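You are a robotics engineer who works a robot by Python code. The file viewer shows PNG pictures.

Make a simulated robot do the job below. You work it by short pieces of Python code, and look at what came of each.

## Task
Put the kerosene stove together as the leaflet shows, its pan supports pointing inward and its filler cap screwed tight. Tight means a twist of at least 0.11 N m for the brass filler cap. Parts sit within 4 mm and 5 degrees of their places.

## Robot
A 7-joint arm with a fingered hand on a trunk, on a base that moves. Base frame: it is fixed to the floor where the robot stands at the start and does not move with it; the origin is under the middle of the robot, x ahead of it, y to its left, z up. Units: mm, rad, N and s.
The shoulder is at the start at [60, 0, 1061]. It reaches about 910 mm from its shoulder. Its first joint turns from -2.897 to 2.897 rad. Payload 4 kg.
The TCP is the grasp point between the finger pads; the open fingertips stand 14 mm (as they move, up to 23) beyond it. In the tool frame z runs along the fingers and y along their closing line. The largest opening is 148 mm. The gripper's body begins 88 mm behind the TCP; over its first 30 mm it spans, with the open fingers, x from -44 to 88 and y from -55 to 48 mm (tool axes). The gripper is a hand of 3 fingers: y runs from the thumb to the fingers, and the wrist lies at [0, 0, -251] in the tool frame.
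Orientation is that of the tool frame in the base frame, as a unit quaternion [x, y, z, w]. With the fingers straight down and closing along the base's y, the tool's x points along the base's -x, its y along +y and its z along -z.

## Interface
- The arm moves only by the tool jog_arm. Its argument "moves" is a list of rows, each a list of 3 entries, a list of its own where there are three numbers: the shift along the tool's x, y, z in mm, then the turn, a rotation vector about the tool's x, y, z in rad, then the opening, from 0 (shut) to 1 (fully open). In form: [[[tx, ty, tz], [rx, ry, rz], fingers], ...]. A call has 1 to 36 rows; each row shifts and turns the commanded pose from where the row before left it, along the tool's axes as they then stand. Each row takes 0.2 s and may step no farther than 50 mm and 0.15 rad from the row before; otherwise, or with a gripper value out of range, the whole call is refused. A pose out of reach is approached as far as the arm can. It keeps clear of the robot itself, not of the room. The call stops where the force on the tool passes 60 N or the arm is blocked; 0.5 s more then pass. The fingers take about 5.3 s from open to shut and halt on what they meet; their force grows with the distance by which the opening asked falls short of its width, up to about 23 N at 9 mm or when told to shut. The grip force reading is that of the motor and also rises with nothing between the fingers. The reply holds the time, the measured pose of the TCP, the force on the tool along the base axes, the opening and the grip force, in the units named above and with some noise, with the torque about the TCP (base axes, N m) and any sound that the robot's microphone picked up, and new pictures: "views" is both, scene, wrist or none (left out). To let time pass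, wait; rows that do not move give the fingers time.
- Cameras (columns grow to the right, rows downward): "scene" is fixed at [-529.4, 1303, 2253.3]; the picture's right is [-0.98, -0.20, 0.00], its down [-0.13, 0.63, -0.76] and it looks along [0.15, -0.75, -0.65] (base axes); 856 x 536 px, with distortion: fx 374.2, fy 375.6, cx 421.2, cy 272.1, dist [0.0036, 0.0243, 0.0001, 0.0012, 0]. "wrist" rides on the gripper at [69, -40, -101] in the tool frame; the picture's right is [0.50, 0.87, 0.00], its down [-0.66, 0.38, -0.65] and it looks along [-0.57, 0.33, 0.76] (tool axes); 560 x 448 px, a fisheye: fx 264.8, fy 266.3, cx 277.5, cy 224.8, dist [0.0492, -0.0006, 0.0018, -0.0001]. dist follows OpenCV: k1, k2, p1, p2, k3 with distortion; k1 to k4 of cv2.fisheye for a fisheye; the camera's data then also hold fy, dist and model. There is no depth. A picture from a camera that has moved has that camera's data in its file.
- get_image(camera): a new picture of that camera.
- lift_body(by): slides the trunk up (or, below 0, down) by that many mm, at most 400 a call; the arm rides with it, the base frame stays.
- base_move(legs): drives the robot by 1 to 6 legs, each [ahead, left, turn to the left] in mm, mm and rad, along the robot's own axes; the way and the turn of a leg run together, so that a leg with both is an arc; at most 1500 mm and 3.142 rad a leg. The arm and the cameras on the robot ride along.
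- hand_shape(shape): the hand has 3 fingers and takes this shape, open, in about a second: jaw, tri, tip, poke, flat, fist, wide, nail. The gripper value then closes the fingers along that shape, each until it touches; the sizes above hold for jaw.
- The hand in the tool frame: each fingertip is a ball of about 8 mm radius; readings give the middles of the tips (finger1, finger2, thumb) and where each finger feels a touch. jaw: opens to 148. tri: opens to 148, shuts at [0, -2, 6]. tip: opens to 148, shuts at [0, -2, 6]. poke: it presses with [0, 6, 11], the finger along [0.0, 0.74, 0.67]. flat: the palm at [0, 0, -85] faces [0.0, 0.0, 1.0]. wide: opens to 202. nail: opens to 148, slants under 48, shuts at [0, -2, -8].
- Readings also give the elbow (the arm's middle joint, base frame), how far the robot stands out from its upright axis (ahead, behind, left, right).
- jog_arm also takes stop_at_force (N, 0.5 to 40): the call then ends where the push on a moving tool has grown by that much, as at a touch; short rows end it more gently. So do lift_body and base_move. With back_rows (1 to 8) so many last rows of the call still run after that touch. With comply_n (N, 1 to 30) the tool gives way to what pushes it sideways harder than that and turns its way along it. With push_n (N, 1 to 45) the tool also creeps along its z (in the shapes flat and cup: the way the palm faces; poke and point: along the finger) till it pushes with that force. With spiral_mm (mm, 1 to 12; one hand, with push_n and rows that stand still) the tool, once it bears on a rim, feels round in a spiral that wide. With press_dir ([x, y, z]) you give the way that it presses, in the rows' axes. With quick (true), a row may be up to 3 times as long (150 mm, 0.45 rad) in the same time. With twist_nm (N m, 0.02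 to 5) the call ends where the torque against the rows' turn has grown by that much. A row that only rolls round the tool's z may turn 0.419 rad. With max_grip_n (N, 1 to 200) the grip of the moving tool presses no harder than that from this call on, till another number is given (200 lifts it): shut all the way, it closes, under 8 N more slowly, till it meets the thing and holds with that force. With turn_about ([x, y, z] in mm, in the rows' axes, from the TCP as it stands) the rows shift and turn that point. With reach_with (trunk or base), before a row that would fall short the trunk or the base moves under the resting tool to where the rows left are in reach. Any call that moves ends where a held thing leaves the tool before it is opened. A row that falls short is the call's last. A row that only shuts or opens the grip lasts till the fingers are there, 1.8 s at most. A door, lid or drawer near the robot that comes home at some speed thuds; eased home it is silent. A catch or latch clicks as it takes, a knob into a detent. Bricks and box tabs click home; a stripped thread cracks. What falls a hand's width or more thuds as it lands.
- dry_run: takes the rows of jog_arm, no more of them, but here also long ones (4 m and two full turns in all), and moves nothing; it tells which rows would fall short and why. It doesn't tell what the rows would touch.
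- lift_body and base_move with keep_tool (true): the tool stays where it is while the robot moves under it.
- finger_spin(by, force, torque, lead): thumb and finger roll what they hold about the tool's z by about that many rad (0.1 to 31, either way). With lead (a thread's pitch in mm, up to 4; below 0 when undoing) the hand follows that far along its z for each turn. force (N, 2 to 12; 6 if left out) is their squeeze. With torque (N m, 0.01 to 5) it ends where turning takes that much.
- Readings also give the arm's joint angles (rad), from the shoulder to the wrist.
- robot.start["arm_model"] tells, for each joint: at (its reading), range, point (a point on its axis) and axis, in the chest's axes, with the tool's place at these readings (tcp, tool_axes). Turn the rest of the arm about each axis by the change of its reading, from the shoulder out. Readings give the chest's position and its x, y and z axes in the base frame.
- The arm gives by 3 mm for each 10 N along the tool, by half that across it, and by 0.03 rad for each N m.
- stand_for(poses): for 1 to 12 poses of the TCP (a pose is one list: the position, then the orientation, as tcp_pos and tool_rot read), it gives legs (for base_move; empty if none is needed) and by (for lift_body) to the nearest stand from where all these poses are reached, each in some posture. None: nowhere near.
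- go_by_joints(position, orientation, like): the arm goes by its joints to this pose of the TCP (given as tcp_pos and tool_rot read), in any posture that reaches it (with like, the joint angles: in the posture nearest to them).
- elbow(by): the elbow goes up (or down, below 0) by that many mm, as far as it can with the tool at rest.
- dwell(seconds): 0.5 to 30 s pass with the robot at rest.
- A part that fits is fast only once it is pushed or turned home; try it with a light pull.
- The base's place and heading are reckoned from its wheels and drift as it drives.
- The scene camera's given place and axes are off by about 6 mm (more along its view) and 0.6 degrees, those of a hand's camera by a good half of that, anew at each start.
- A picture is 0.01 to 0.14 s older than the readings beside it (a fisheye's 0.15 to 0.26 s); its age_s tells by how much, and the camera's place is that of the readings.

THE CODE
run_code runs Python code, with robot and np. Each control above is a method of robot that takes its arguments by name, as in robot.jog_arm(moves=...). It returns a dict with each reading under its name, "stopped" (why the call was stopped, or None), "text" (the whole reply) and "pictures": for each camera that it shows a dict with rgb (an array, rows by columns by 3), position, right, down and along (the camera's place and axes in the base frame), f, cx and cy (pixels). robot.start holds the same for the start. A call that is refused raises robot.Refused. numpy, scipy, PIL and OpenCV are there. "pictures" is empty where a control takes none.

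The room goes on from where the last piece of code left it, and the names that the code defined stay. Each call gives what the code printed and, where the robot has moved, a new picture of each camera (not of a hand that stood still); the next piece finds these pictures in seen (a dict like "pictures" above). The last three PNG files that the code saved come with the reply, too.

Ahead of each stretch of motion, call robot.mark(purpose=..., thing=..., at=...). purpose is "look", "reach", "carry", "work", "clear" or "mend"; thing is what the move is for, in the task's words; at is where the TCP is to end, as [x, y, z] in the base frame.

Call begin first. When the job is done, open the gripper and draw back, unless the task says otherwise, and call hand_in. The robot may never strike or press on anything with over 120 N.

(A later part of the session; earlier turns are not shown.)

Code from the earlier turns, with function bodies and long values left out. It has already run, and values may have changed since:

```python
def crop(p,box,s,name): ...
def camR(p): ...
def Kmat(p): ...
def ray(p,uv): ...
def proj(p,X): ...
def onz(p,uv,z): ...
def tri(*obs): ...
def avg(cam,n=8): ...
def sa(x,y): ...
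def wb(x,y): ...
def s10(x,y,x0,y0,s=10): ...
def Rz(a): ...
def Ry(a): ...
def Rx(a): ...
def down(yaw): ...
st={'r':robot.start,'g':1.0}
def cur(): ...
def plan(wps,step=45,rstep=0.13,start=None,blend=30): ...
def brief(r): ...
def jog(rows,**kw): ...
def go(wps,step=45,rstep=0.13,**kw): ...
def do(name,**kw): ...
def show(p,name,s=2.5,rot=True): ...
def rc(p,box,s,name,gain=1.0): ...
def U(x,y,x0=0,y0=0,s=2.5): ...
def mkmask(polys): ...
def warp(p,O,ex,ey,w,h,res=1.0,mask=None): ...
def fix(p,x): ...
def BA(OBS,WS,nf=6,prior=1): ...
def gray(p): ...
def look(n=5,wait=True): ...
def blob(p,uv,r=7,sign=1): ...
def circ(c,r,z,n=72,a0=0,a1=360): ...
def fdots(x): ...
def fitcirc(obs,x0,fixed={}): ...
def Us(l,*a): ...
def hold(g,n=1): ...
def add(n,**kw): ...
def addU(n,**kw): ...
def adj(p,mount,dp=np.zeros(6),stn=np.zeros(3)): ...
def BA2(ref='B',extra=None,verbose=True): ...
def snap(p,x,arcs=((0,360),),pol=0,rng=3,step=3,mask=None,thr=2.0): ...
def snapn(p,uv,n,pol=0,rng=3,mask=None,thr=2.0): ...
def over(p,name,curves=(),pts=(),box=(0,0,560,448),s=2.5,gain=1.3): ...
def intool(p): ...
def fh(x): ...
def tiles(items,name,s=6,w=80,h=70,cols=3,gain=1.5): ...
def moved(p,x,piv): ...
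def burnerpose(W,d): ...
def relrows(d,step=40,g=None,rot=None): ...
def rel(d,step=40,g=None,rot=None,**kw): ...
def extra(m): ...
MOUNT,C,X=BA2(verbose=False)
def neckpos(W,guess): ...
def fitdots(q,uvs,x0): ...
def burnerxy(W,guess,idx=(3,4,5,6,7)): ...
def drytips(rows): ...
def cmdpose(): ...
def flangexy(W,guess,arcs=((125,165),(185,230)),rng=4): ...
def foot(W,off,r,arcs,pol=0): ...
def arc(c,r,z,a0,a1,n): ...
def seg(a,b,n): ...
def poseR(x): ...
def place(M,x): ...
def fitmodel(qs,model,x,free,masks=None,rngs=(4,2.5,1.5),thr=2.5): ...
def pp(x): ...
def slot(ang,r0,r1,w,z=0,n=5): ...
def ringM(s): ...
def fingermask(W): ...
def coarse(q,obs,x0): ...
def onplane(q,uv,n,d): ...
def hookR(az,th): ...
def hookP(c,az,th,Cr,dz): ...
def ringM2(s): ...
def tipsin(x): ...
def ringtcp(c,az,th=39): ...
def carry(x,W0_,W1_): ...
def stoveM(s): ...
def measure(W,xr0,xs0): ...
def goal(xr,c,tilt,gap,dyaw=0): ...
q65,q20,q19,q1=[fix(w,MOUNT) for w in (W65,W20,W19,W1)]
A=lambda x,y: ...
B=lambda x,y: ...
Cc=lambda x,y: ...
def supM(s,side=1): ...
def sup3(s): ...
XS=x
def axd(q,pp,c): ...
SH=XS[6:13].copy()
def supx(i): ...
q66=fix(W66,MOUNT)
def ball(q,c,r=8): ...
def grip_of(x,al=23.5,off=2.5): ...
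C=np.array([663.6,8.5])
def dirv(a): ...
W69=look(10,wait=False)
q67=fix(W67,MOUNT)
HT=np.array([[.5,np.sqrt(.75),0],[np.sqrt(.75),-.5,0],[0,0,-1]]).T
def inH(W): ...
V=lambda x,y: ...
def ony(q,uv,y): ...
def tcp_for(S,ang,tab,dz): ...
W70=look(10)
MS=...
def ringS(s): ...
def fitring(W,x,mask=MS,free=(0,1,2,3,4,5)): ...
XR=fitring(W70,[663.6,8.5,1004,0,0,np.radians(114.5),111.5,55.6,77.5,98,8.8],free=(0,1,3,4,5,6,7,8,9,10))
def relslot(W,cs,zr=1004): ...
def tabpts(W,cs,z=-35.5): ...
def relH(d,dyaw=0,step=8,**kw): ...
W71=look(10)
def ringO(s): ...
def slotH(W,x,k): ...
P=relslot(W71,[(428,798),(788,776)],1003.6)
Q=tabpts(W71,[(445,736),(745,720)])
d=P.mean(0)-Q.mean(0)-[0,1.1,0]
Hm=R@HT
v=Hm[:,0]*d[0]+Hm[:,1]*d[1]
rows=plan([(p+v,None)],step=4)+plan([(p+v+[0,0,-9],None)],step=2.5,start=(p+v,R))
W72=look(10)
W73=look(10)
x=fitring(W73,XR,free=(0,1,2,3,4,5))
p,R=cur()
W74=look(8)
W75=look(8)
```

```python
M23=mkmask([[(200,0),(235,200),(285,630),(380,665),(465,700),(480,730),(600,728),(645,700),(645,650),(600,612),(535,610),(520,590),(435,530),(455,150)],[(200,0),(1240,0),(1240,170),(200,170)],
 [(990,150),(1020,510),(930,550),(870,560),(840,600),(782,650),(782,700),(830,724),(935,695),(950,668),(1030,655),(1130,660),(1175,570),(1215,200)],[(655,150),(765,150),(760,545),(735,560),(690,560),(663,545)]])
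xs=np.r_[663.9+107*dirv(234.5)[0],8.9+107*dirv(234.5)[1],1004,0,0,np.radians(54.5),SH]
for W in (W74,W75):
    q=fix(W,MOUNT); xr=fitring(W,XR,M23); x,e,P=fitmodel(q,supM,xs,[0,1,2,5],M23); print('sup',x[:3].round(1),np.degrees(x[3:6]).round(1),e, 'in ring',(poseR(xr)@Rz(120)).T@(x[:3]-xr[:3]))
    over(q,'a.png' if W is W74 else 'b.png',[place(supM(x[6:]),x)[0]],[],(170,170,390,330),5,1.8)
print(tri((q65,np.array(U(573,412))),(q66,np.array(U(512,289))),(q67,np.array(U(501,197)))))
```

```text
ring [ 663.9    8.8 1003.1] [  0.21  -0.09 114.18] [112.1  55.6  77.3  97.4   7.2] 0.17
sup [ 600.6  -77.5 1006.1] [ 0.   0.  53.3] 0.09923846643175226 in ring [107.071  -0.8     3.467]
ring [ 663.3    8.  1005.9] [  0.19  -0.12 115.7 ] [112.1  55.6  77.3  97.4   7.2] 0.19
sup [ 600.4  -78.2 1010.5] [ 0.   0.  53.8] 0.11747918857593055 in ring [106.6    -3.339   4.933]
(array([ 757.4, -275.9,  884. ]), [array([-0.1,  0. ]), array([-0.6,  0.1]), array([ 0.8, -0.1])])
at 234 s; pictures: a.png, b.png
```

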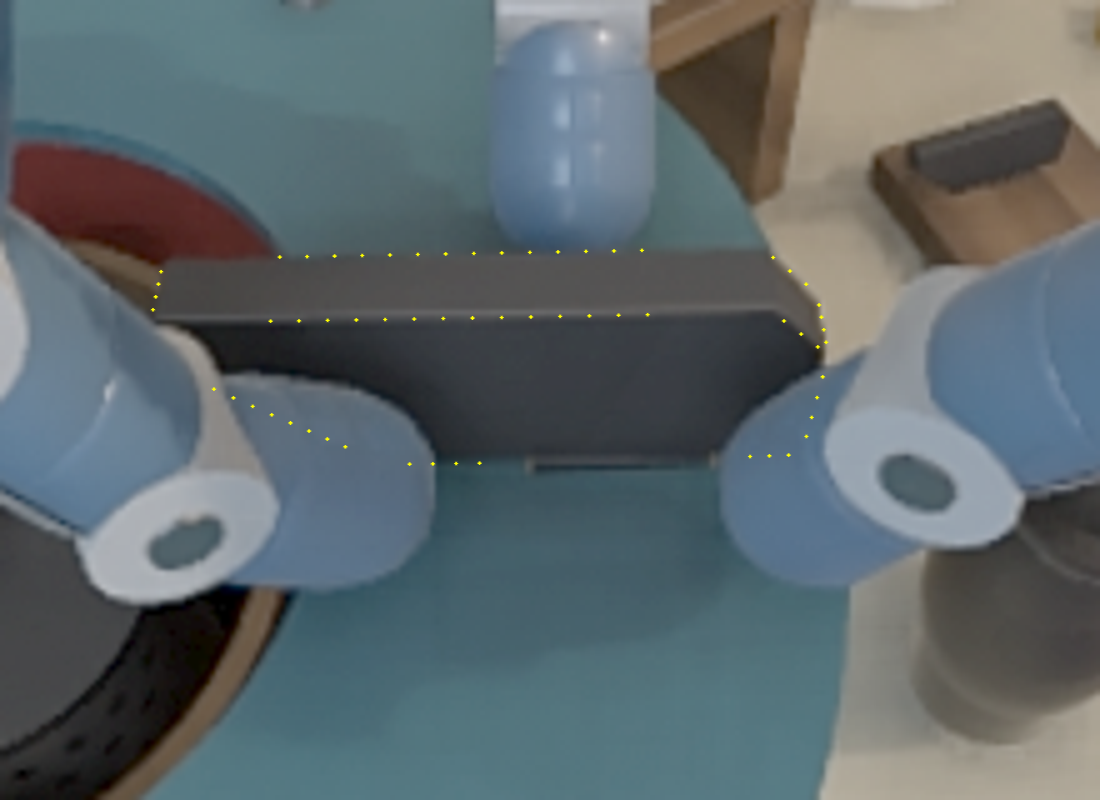

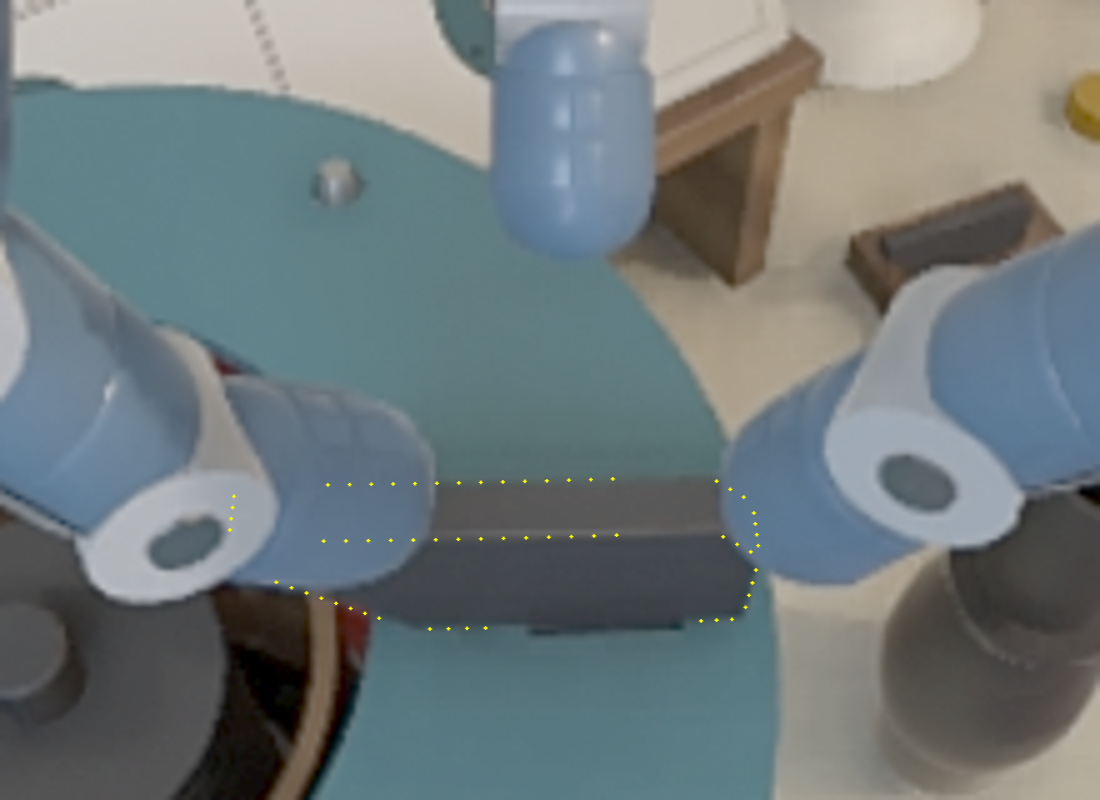

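```python
gp,gy=grip_of(supx(2),al=24,off=4.6); print(gp,gy)
robot.mark(purpose='reach',thing='pan support 2',at=gp.round(1).tolist())
go([((640,-160,1072),down(-61)),((675,-262,1020),down(-53)),((694,-312,945),down(gy)),(gp+[0,0,55],down(gy)),(gp+[0,0,25],down(gy))],step=32)
W76=look(8); brief(st['r']); q76=fix(W76,MOUNT)
def sup2(s):
    M=supM(s[:7]); return np.vstack([M+[d,-k,0,0,0,0] for d,k in ((0,0),(s[10],s[8]))])
x76,e,P=fitmodel(q76,sup2,XS,[0,1,2,5],M23); print(x76[:3].round(2),np.degrees(x76[5]),e, XS[:3])
over(q76,'a.png',[place(sup2(x76[6:]),x76)[0]],gain=1.6)
```

```text
[ 697.293 -316.041  841.1  ] -46.06741271308201
t 237.2 pos [698.4, -318.7, 867.6] yaw/ry/rx [-45.79   0.28  -0.38] F [0.1, 0.2, -0.8] T [0.0, -0.03, 0.0] gap 33.4 grip 0.0 stop None
   q [0.188, 0.824, -0.661, 1.513, 0.557, 0.998, -1.772] tips [[21.1, 13.0, 5.7], [-22.0, 13.0, 6.3], [0.1, -24.2, 5.8]] {"joints allow a turn about the tool's z of": [5.061, -2.269]}
t 237.7 pos [698.5, -318.7, 867.7] yaw/ry/rx [-45.9    0.28  -0.38] F [-0.9, -0.7, 0.2] T [0.03, -0.02, -0.03] gap 33.4 grip 0.0 stop None
   q [0.187, 0.822, -0.661, 1.515, 0.557, 0.998, -1.772] tips [[21.1, 13.0, 5.7], [-22.0, 13.0, 6.3], [0.1, -24.2, 5.8]] {'mean force': [-0.29, -0.23, 0.18]}
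[ 602.78 -313.78  818.36] 74.20549880283968 0.07323377926094263 [ 601.086 -313.307  819.8  ]
at 238 s; pictures: scene, wrist, a.png
```

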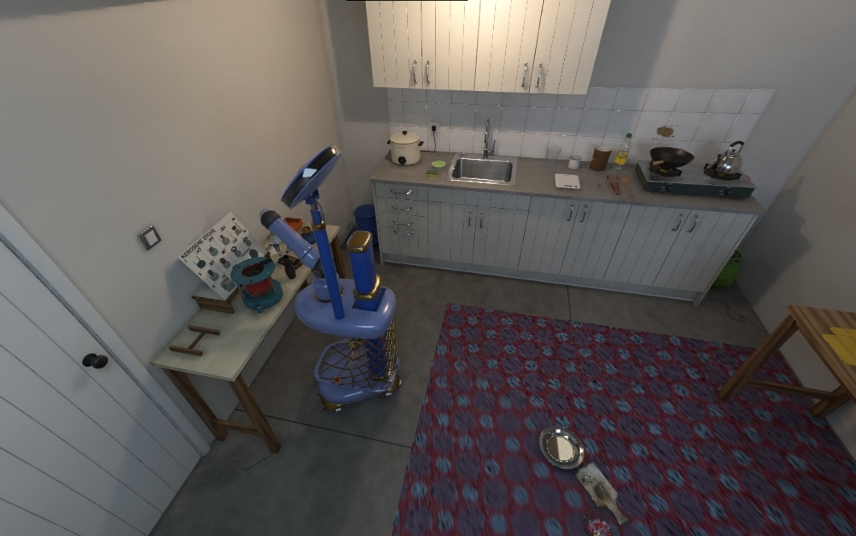

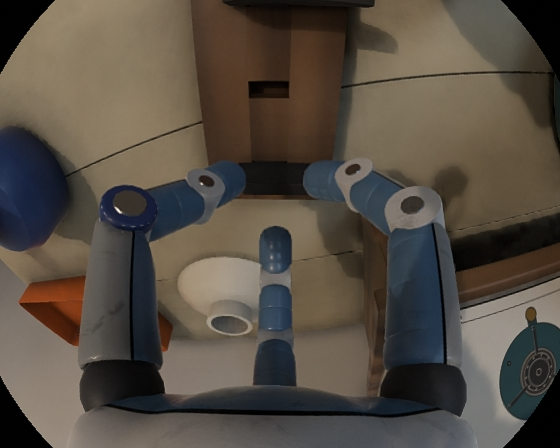

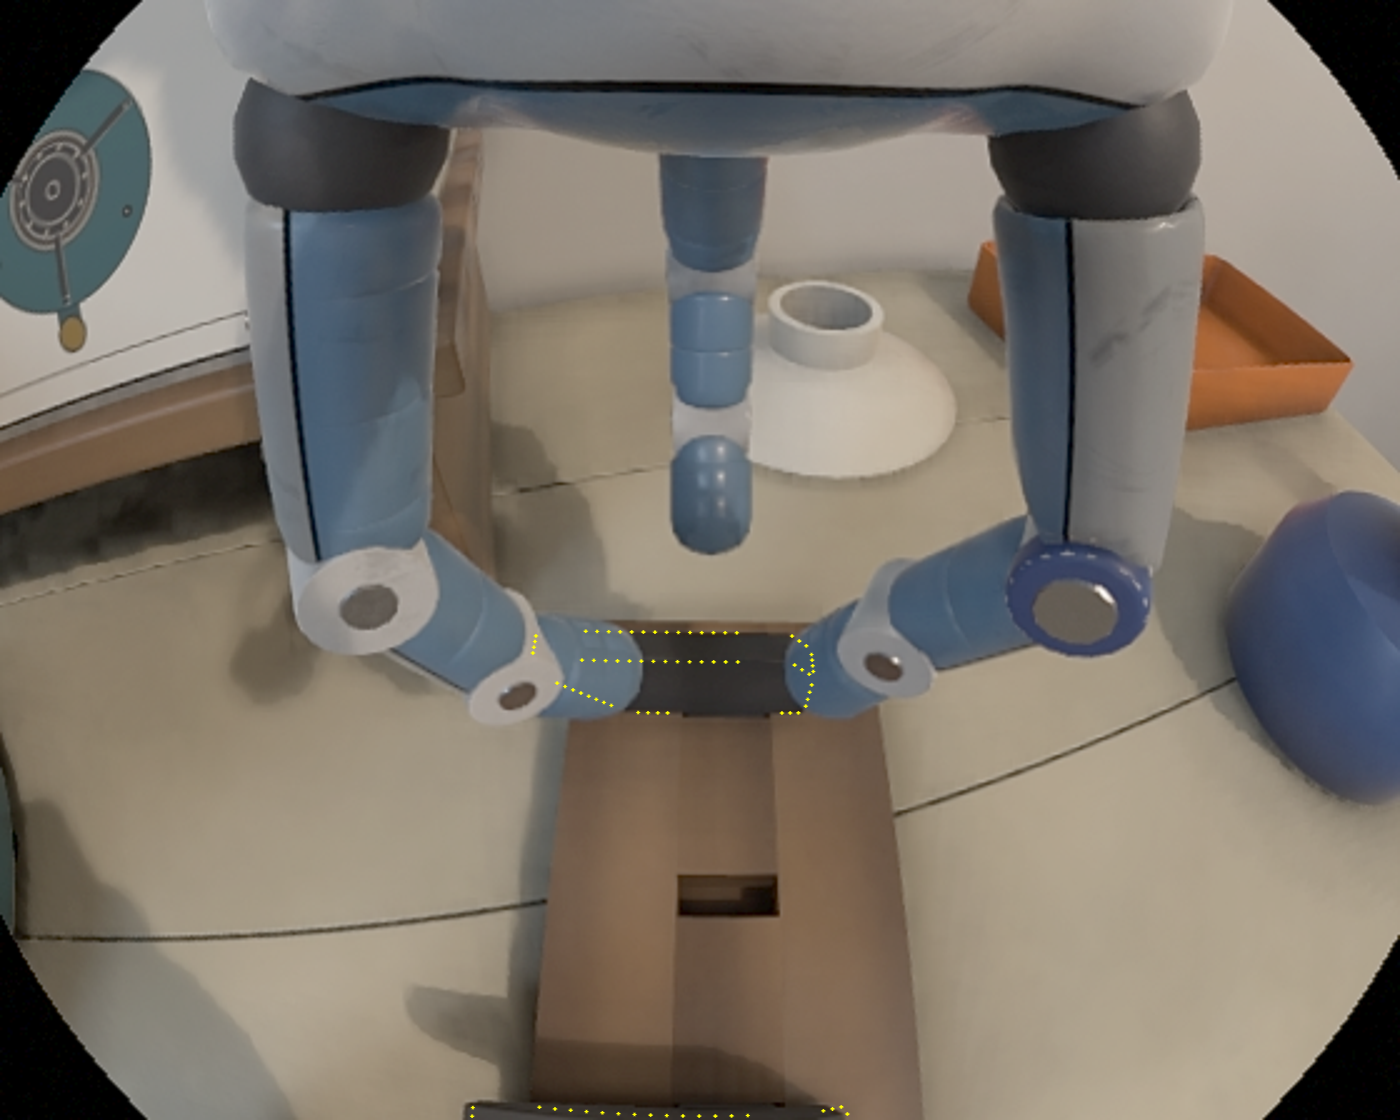

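```python
xx=np.r_[x76[:6],SH]; xx[:3]+=poseR(xx)@[0,-XS[14],0]
print([(poseR(xx).T@(onz(q76,U(*p),xx[2])-xx[:3])).round(1) for p in [(678,875),(776,875),(779,916),(678,916)]])
gp,gy=grip_of(xx,al=24.5,off=4.4); print(gp,gy)
p,R=cur(); R1=down(gy)
rows=plan([(gp+[0,0,21],R1)],step=8)+plan([(gp+[0,0,0.5],R1)],step=8,start=(gp+[0,0,21],R1))
jog(rows,stop_at_force=6)
W77=look(8); q77=fix(W77,MOUNT)
x,e,P=fitmodel(q77,supM,xx,[0,1,5],M23); t,R=W77['tcp']; oH=HT.T@R.T@(x[:3]-t); print(oH,np.degrees(x[5]),e)
if st['r']['stopped'] is None and abs(oH[0]+24.5)<2.5 and abs(oH[1]+4.2)<2.2:
    jog(hold(0.0,2),max_grip_n=12); W78=look(); brief(st['r']); rc(W78,(170,150,390,410),4.5,'b.png',2.2)
over(q77,'a.png',[place(supM(x[6:]),x)[0]],[],(170,170,390,330),5,1.8)
```

```text
[array([30.8, 45. ,  0. ]), array([ 9. , 45.1,  0. ]), array([ 8.7, 54.4,  0. ]), array([30.6, 54.3,  0. ])]
[ 699.332 -315.624  839.655] -45.794501197160315
t 239.2 pos [698.9, -314.1, 839.3] yaw/ry/rx [-45.79  -0.24   0.27] F [0.8, -0.7, 0.4] T [0.04, 0.0, -0.03] gap 33.4 grip 0.1 stop None
   q [0.206, 0.859, -0.623, 1.536, 0.586, 0.939, -1.789] tips [[21.1, 13.0, 5.7], [-22.0, 13.0, 6.3], [0.1, -24.2, 5.8]] {"joints allow a turn about the tool's z of": [5.061, -2.269]}
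[-27.333  -5.227 -20.903] 74.28390579512167 0.09796774551186997
at 240 s; pictures: scene, wrist, a.png
```

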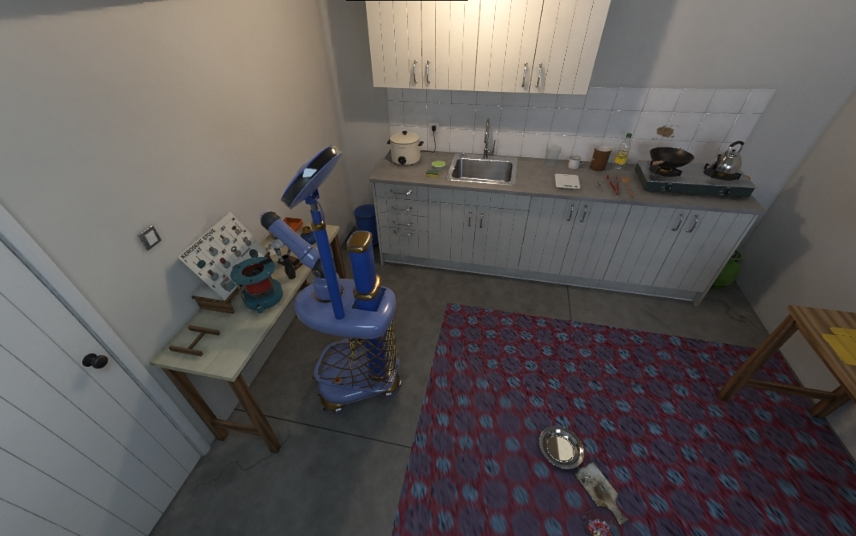

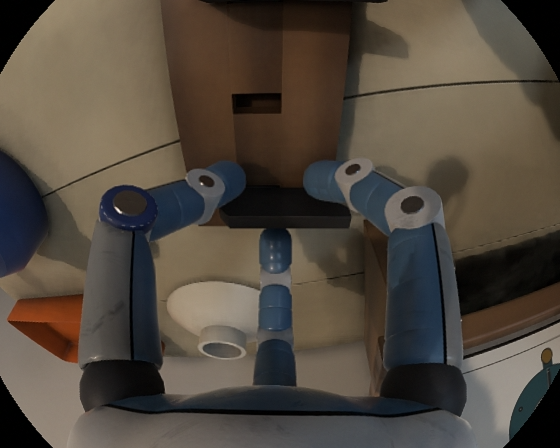

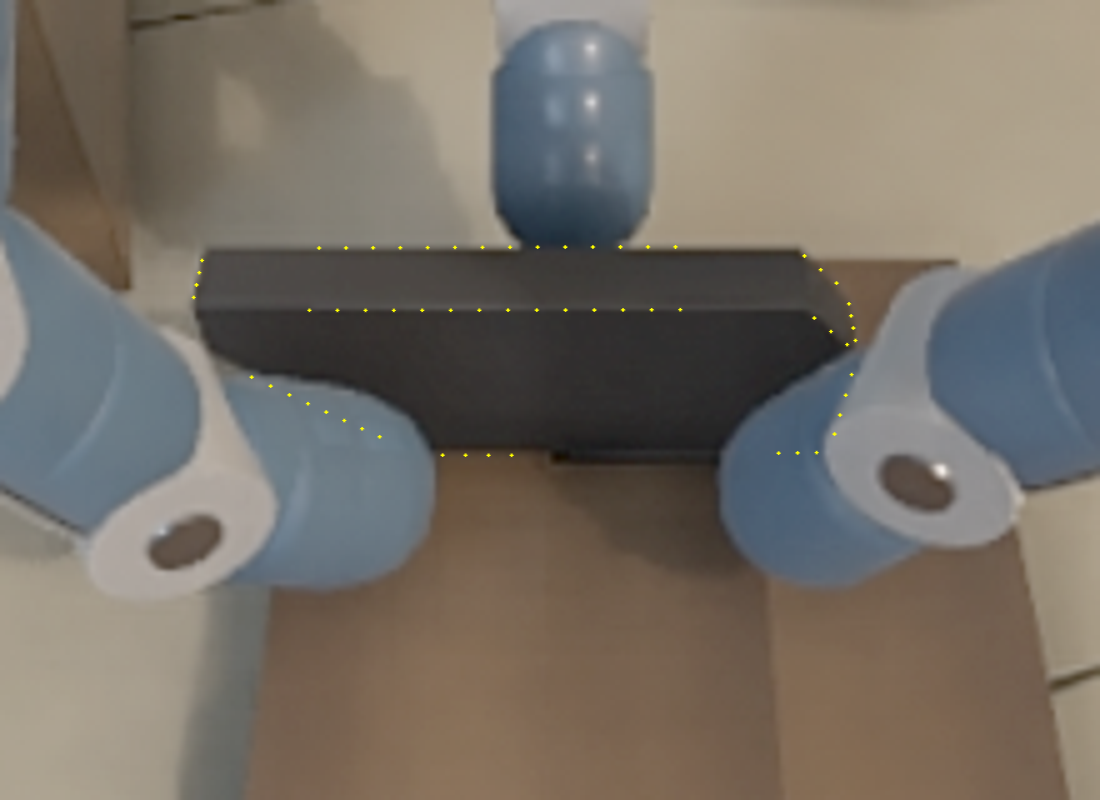

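```python
jog(hold(0.0,2),max_grip_n=12)
if len(st['r'].get('touch',[]))==3:
    robot.mark(purpose='carry',thing='pan support 2',at=(np.r_[C,1026]+82*dirv(354.5)).round(0).tolist())
    rel([0,0,45],step=8,stop_at_force=8)
W79=look(10); brief(st['r']); rc(W79,(235,200,335,310),10,'a.png',2.0)
```

```text
t 241.7 pos [698.9, -314.2, 839.0] yaw/ry/rx [-45.79  -0.24   0.27] F [0.7, 0.1, 0.8] T [0.0, -0.06, -0.01] gap 4.2 grip 12.3 stop None
   q [0.206, 0.859, -0.623, 1.536, 0.586, 0.939, -1.789] tips [[5.3, 2.1, 5.0], [-11.7, 7.9, 7.0], [0.2, -7.8, 5.0]] {'mean force': [0.07, -0.09, 0.18], 'touch': [[1.6, 0.7, 5.5], [-8.3, 5.2, 5.8], [-0.9, -4.1, 4.7]], "joints allow a turn about the tool's z of": [5.061, -2.269]}
t 243.9 pos [699.1, -313.9, 884.4] yaw/ry/rx [-45.79  -0.24   0.27] F [-0.4, 0.0, -1.0] T [-0.01, -0.01, 0.0] gap 4.0 grip 11.6 stop None
   q [0.188, 0.784, -0.651, 1.517, 0.532, 1.023, -1.752] tips [[5.3, 2.1, 5.0], [-12.9, 7.5, 6.9], [0.2, -7.8, 5.0]] {'touch': [[2.8, 2.2, 4.8], [-8.3, 5.4, 7.5], [-1.1, -3.8, 4.4]], "joints allow a turn about the tool's z of": [5.061, -2.269]}
t 244.4 pos [699.1, -313.8, 884.3] yaw/ry/rx [-45.79  -0.13   0.32] F [0.6, 0.1, -1.5] T [0.03, -0.03, -0.02] gap 4.0 grip 12.2 stop None
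   q [0.188, 0.785, -0.651, 1.517, 0.532, 1.023, -1.752] tips [[5.3, 2.1, 5.0], [-12.9, 7.5, 6.9], [0.2, -7.8, 5.0]] {'mean force': [0.05, -0.11, -0.95], 'touch': [[2.4, 2.1, 6.1], [-8.6, 5.2, 6.6], [-1.1, -3.9, 4.6]]}
at 244 s; pictures: scene, wrist, a.png
```

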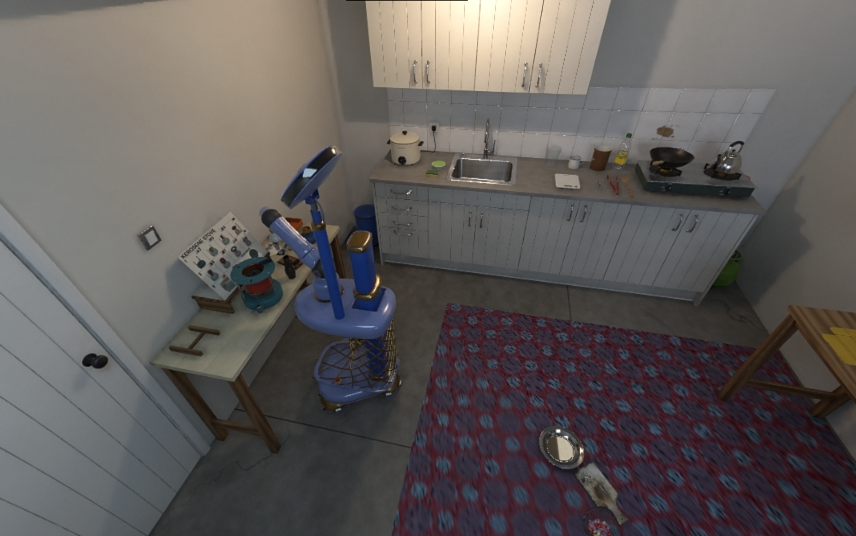

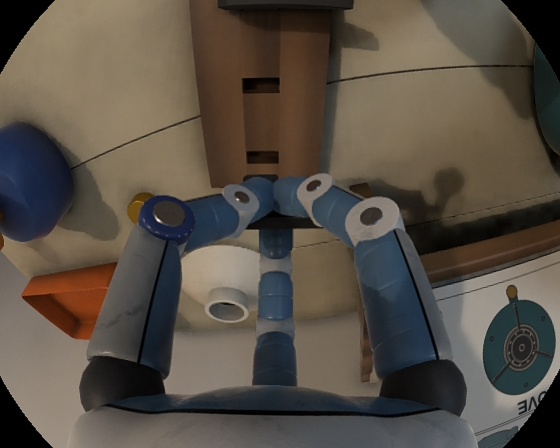

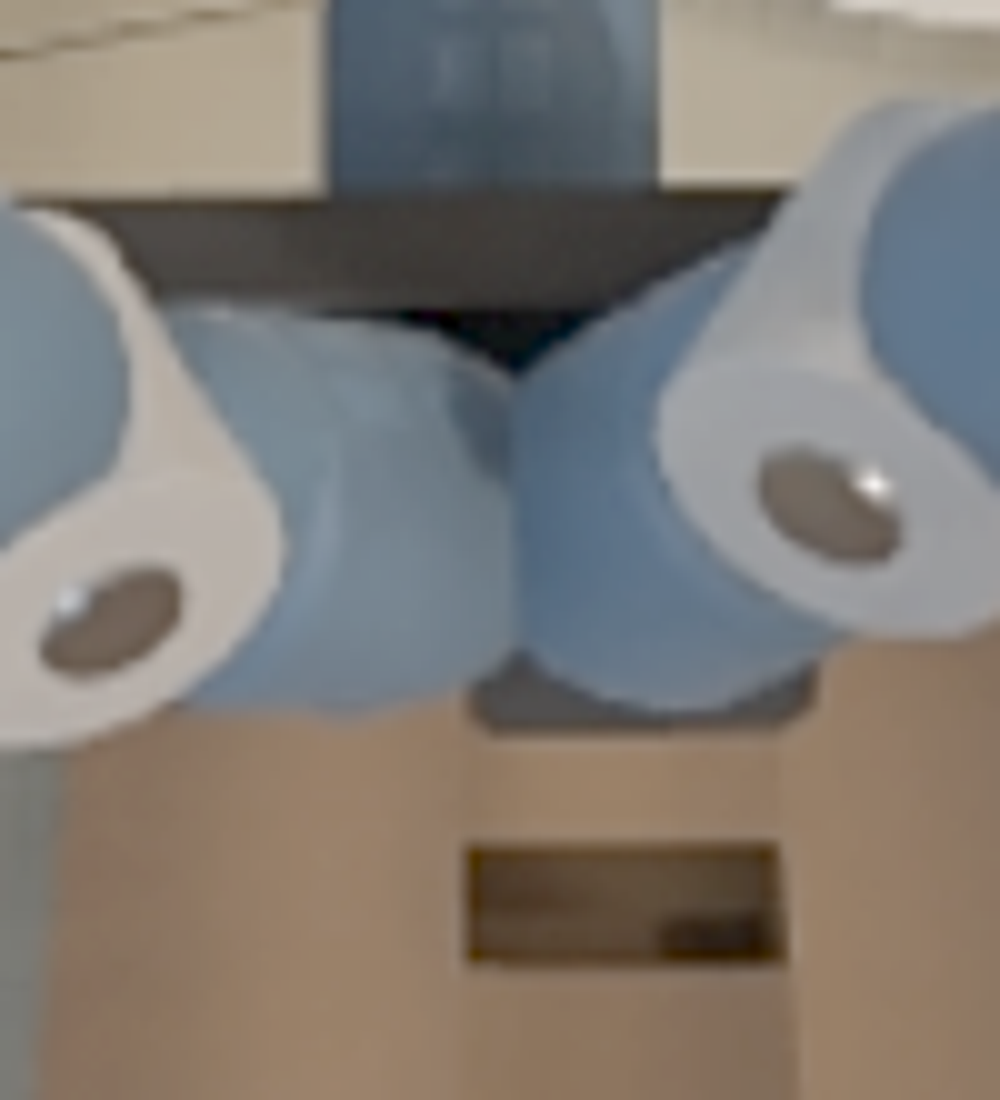

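```python
Q=tabpts(W79,[(495,735),(790,728)]); TAB=Q.mean(0)-[0,3.6,0]; print(Q.round(1),TAB)
C=np.array([663.8,8.7]); S=np.r_[C,1004]+88*dirv(354.4); tg=tcp_for(S,354.4,TAB,28); print(tg)
rows=plan([((699,-304,965),down(-33)),((710,-240,1040),down(-8)),((730,-130,1075),down(22)),(tg+[-3,-25,2],down(49)),(tg,down(53))],step=32)
print(robot.dry_run(moves=rows)['text'])
jog(rows)
W80=look(10); brief(st['r']); rc(W80,(235,200,335,310),10,'b.png',1.8)
x=fitring(W80,XR); print(slotH(W80,x,2)); over(fix(W80,MOUNT),'a.png',[place(ringS(x[6:]),x)[0]])
```

```text
[[  0.4   1.  -35.5]
 [-16.9   0.6 -35.5]] [ -8.274  -2.815 -35.5  ]
[ 742.871   -1.881 1067.5  ]
every row is in reach
fingertips at the last pose, as now bent (base frame): [[737.0, -6.0, 1062.0], [744.0, 13.0, 1060.0], [749.0, -7.0, 1062.0]]
t 247.9 pos [741.5, -4.8, 1068.1] yaw/ry/rx [52.82  0.05 -0.15] F [-0.2, 0.2, -0.9] T [-0.01, -0.01, 0.04] gap 4.6 grip 12.1 stop None
   q [-0.25, 0.356, -0.307, 1.48, 0.106, 1.321, -2.557] tips [[5.3, 2.1, 5.0], [-11.6, 7.9, 6.5], [0.2, -7.8, 5.0]] {'touch': [None, [-7.9, 5.1, 6.1], [-1.2, -4.2, 5.1]], "joints allow a turn about the tool's z of": [6.283, -0.524]}
t 248.4 pos [741.6, -4.6, 1068.1] yaw/ry/rx [52.87 -0.05 -0.1 ] F [-0.3, -0.2, -0.2] T [-0.03, 0.01, 0.05] gap 4.6 grip 12.0 stop None
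   q [-0.248, 0.356, -0.307, 1.48, 0.108, 1.321, -2.559] tips [[5.3, 2.1, 5.0], [-11.6, 7.9, 6.5], [0.2, -7.8, 5.0]] {'mean force': [-0.3, 0.24, -1.18], 'touch': [None, [-7.8, 5.1, 5.8], [-1.2, -3.5, 4.5]]}
ring [ 662.     6.5 1004.4] [ -0.15   0.3  115.85] [112.1  55.6  77.3  97.4   7.2] 0.17
[ -7.344  -5.857 -64.115]
at 248 s; pictures: scene, wrist, b.png, a.png
```

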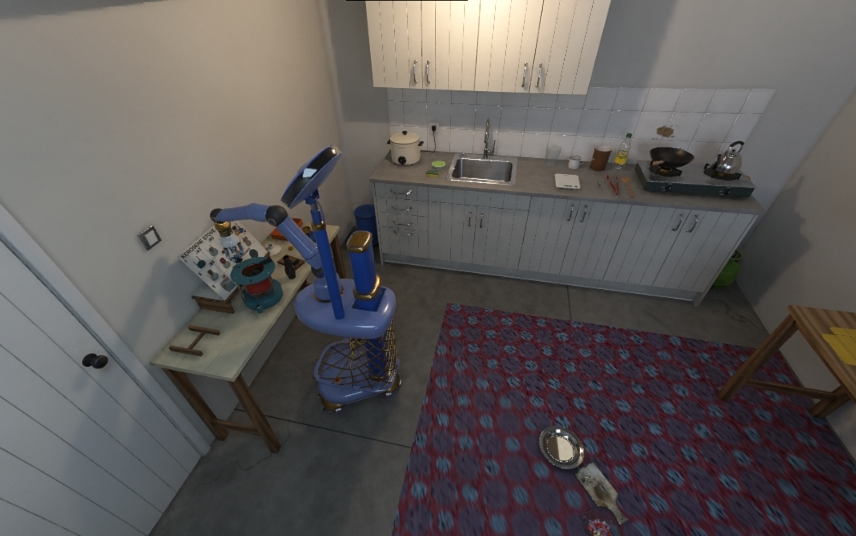

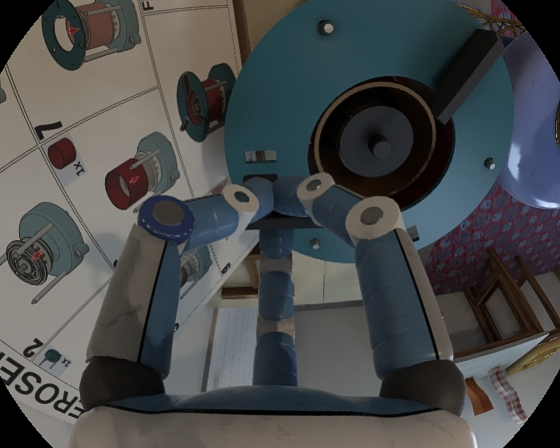

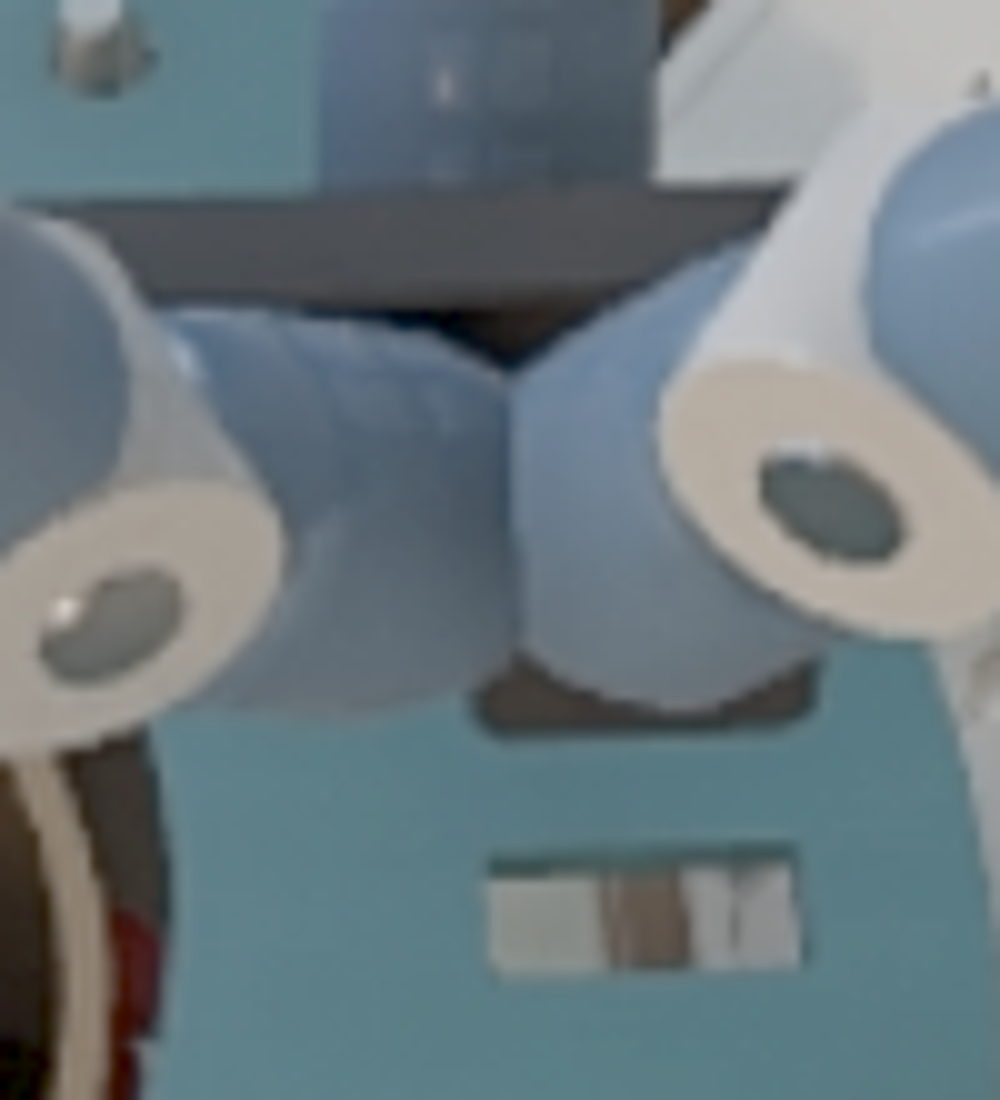

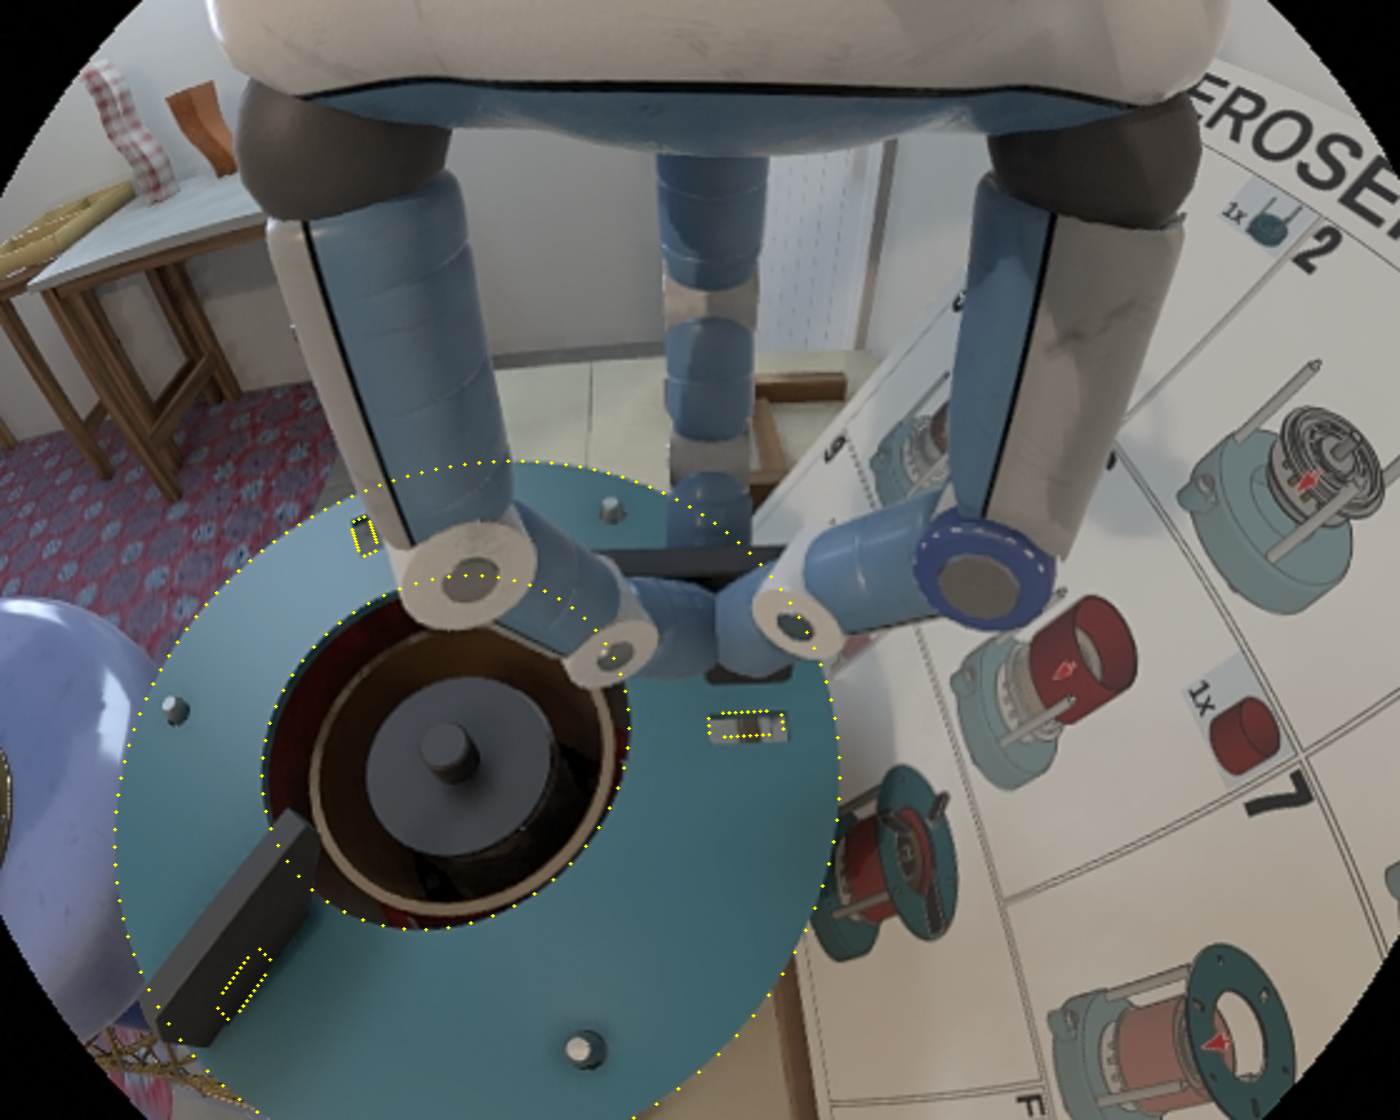

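```python
print([inH(w)['position'].round(1) for w in (W69,W70,W71,W72,W79,W80)])
def offs(W,sl,tb,zr=1003.8):
    q=fix(W,MOUNT); zt=q['position'][2]-135.2
    P=np.array([onz(q,V(*p),zr) for p in sl]); Q=np.array([onz(q,V(*p),zt) for p in tb]); Hm=W['tcp'][1]@HT
    a=lambda X:np.degrees(np.arctan2(*(X[0]-X[1])[1::-1]))
    d=P.mean(0)-Q.mean(0)-1.1*Hm[:,1]; print('H offset',(Hm.T@(d*[1,1,0])).round(1),'dz',d[2].round(1),'dyaw',round((a(P)-a(Q)+180)%360-180,1)); return d
d=offs(W80,[(489,980),(806,968)],[(497,741),(793,728)])
rel(d+[0,0,5],step=8,stop_at_force=6)
W81=look(10); brief(st['r']); rc(W81,(235,200,335,310),10,'b.png',1.8)
```

```text
[array([ 3.2, 76.1, 99.7]), array([  4. ,  75.9, 100.4]), array([ 2.3, 77.2, 98.6]), array([ 2.8, 75.7, 99.8]), array([ 2. , 77.5, 98.7]), array([ 4.1, 74.5, 98.4])]
H offset [-1.6  1.7 -0. ] dz -27.6 dyaw -0.7
t 249.7 pos [741.9, -3.9, 1044.3] yaw/ry/rx [53.08  0.   -0.  ] F [0.9, 0.0, -0.5] T [-0.01, -0.01, 0.0] gap 4.6 grip 11.4 stop None
   q [-0.278, 0.379, -0.347, 1.522, 0.133, 1.264, -2.585] tips [[5.3, 2.1, 5.0], [-11.6, 7.9, 6.5], [0.2, -7.8, 5.0]] {'touch': [None, [-7.9, 4.7, 4.9], [-1.4, -4.1, 5.5]], "joints allow a turn about the tool's z of": [6.283, -0.524]}
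t 250.2 pos [742.0, -3.9, 1044.5] yaw/ry/rx [53.08 -0.05 -0.1 ] F [-0.7, 1.3, -1.1] T [-0.03, -0.01, 0.02] gap 4.6 grip 11.7 stop None
   q [-0.278, 0.379, -0.347, 1.522, 0.133, 1.264, -2.585] tips [[5.3, 2.1, 5.0], [-13.3, 6.8, 6.9], [0.2, -7.8, 5.0]] {'mean force': [-0.53, 0.0, -0.39], 'touch': [None, [-8.2, 5.1, 7.1], [-0.6, -4.2, 5.0]]}
at 250 s; pictures: scene, wrist, b.png
```

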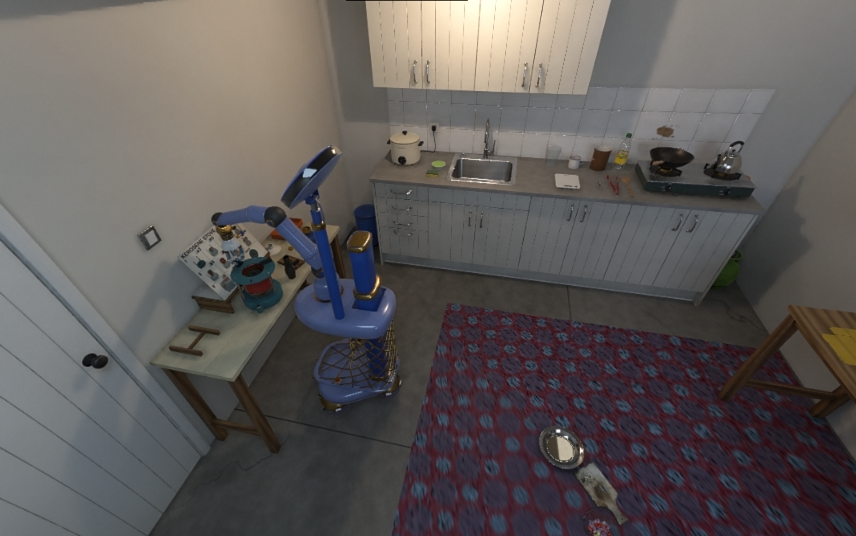

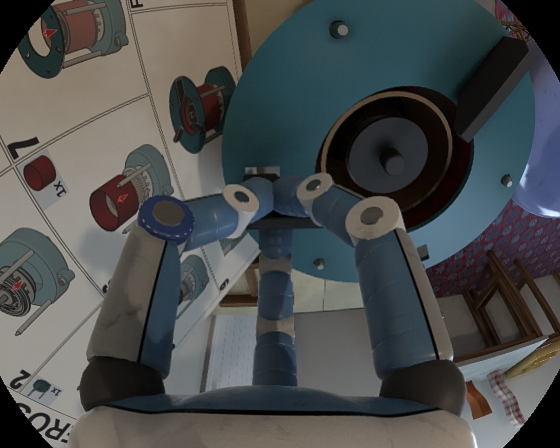

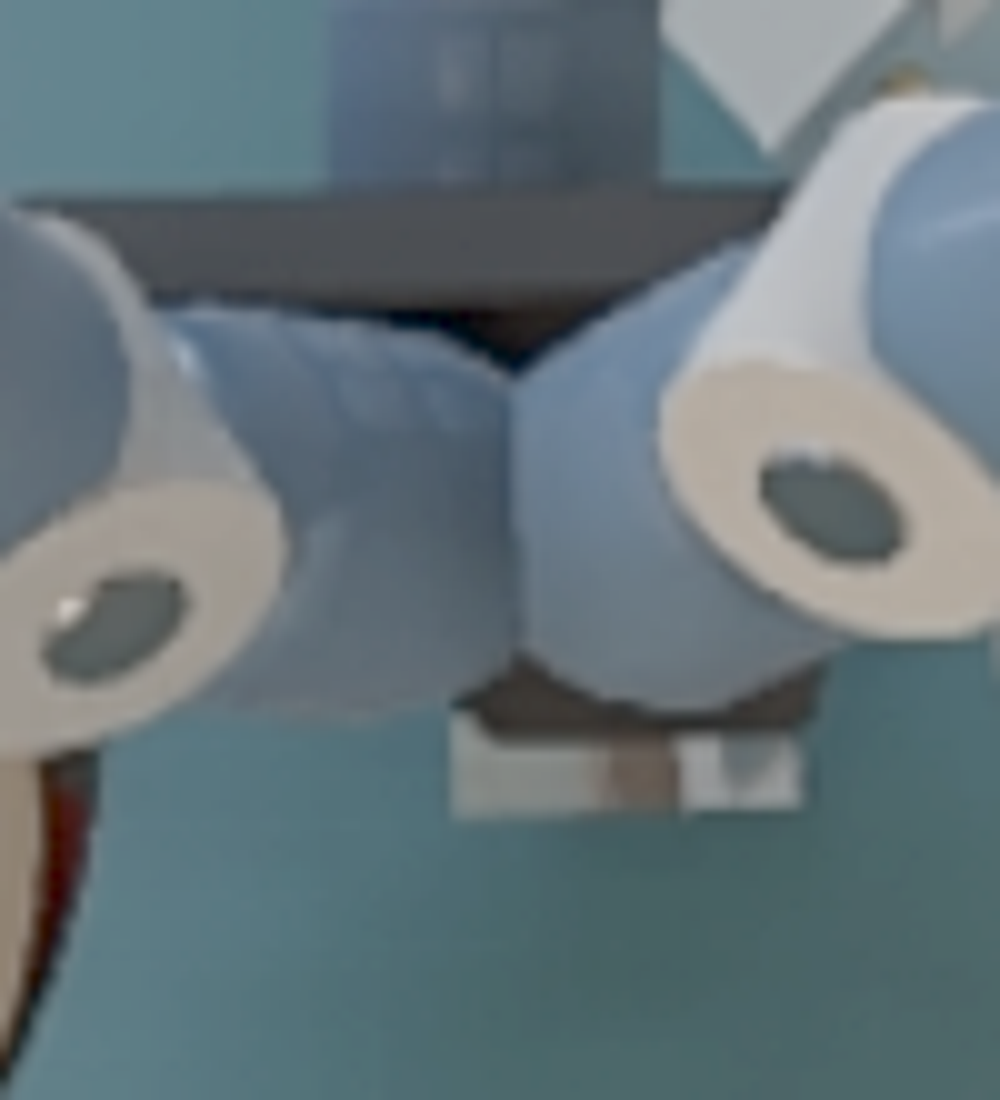

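```python
def ringC(s): return np.vstack([arc((0,0),s[0],0,0,357,120),arc((0,0),s[1],0,0,354,60)])
def zslot(W,k):
    q=fix(W,MOUNT); x,e,P=fitmodel(q,ringC,XR[:8],(0,1,2,3,4),MS,(6,3,1.5)); c=x[:3]+poseR(x)@(87.9*dirv(120*k)); print('ring',x[:3].round(1),'slot z',c[2].round(2),round(e,2)); return c[2]
z=zslot(W71,1); offs(W71,[(428,798),(788,776)],[(445,736),(745,720)],z+0.8)
z=zslot(W81,2); d=offs(W81,[(450,820),(808,808)],[(497,742),(797,730)],z+0.8)
d=offs(W81,[(450,820),(808,808)],[(497,742),(797,730)])
```

```text
ring [ 663.6    8.1 1004.5] slot z 1004.03 0.18
H offset [-0.9  0.7 -0. ] dz -4.0 dyaw 0.4
ring [ 661.     6.1 1005. ] slot z 1004.72 0.13
H offset [ 0.9  1.7 -0. ] dz -4.4 dyaw -0.5
H offset [ 0.8  0.8 -0. ] dz -6.1 dyaw -0.5
at 250 s; pictures: none, as the robot has not moved
```

```python
def insert(dx,dy,depth):
    p,R=cur(); Hm=R@HT; v=Hm[:,0]*dx+Hm[:,1]*dy; v[2]=-1.5
    rows=plan([(p+v,None)],step=4)+plan([(p+v+[0,0,-depth],None)],step=2.3,start=(p+v,R))
    return jog(rows,stop_at_force=5.5)
insert(0.8,1.3,21)
W82=look(10); brief(st['r']); rc(W82,(235,200,335,310),10,'b.png',1.8)
```

```text
t 252.0 pos [742.5, -5.3, 1037.5] yaw/ry/rx [53.08 -0.05 -0.1 ] F [-0.3, -0.2, 0.6] T [-0.03, -0.01, 0.02] gap 4.7 grip 11.4 stop stopped in row 6: the force on the tool changed by as much as was asked; the commanded pose now lies on the row's line, as far along as the tool got
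   q [-0.274, 0.384, -0.344, 1.538, 0.133, 1.243, -2.587] tips [[6.3, 1.7, 3.8], [-13.3, 6.8, 6.9], [0.2, -7.8, 5.0]] {'touch': [None, [-8.3, 4.8, 5.6], None], "joints allow a turn about the tool's z of": [6.283, -0.524], 'stopped in row 6': "the force on the tool changed by as much as was asked; the commanded pose now lies on the row's line, as far along as the tool got"}
t 252.5 pos [742.6, -5.3, 1037.9] yaw/ry/rx [53.08  0.   -0.  ] F [-0.6, 1.6, 0.7] T [-0.03, -0.01, 0.0] gap 4.7 grip 12.4 stop None
   q [-0.272, 0.384, -0.344, 1.538, 0.134, 1.243, -2.59] tips [[6.3, 1.7, 3.8], [-13.3, 6.8, 6.9], [0.2, -7.8, 5.0]] {'mean force': [-0.47, 0.48, 0.84], 'touch': [None, [-7.9, 5.6, 6.0], None]}
at 253 s; pictures: scene, wrist, b.png
```

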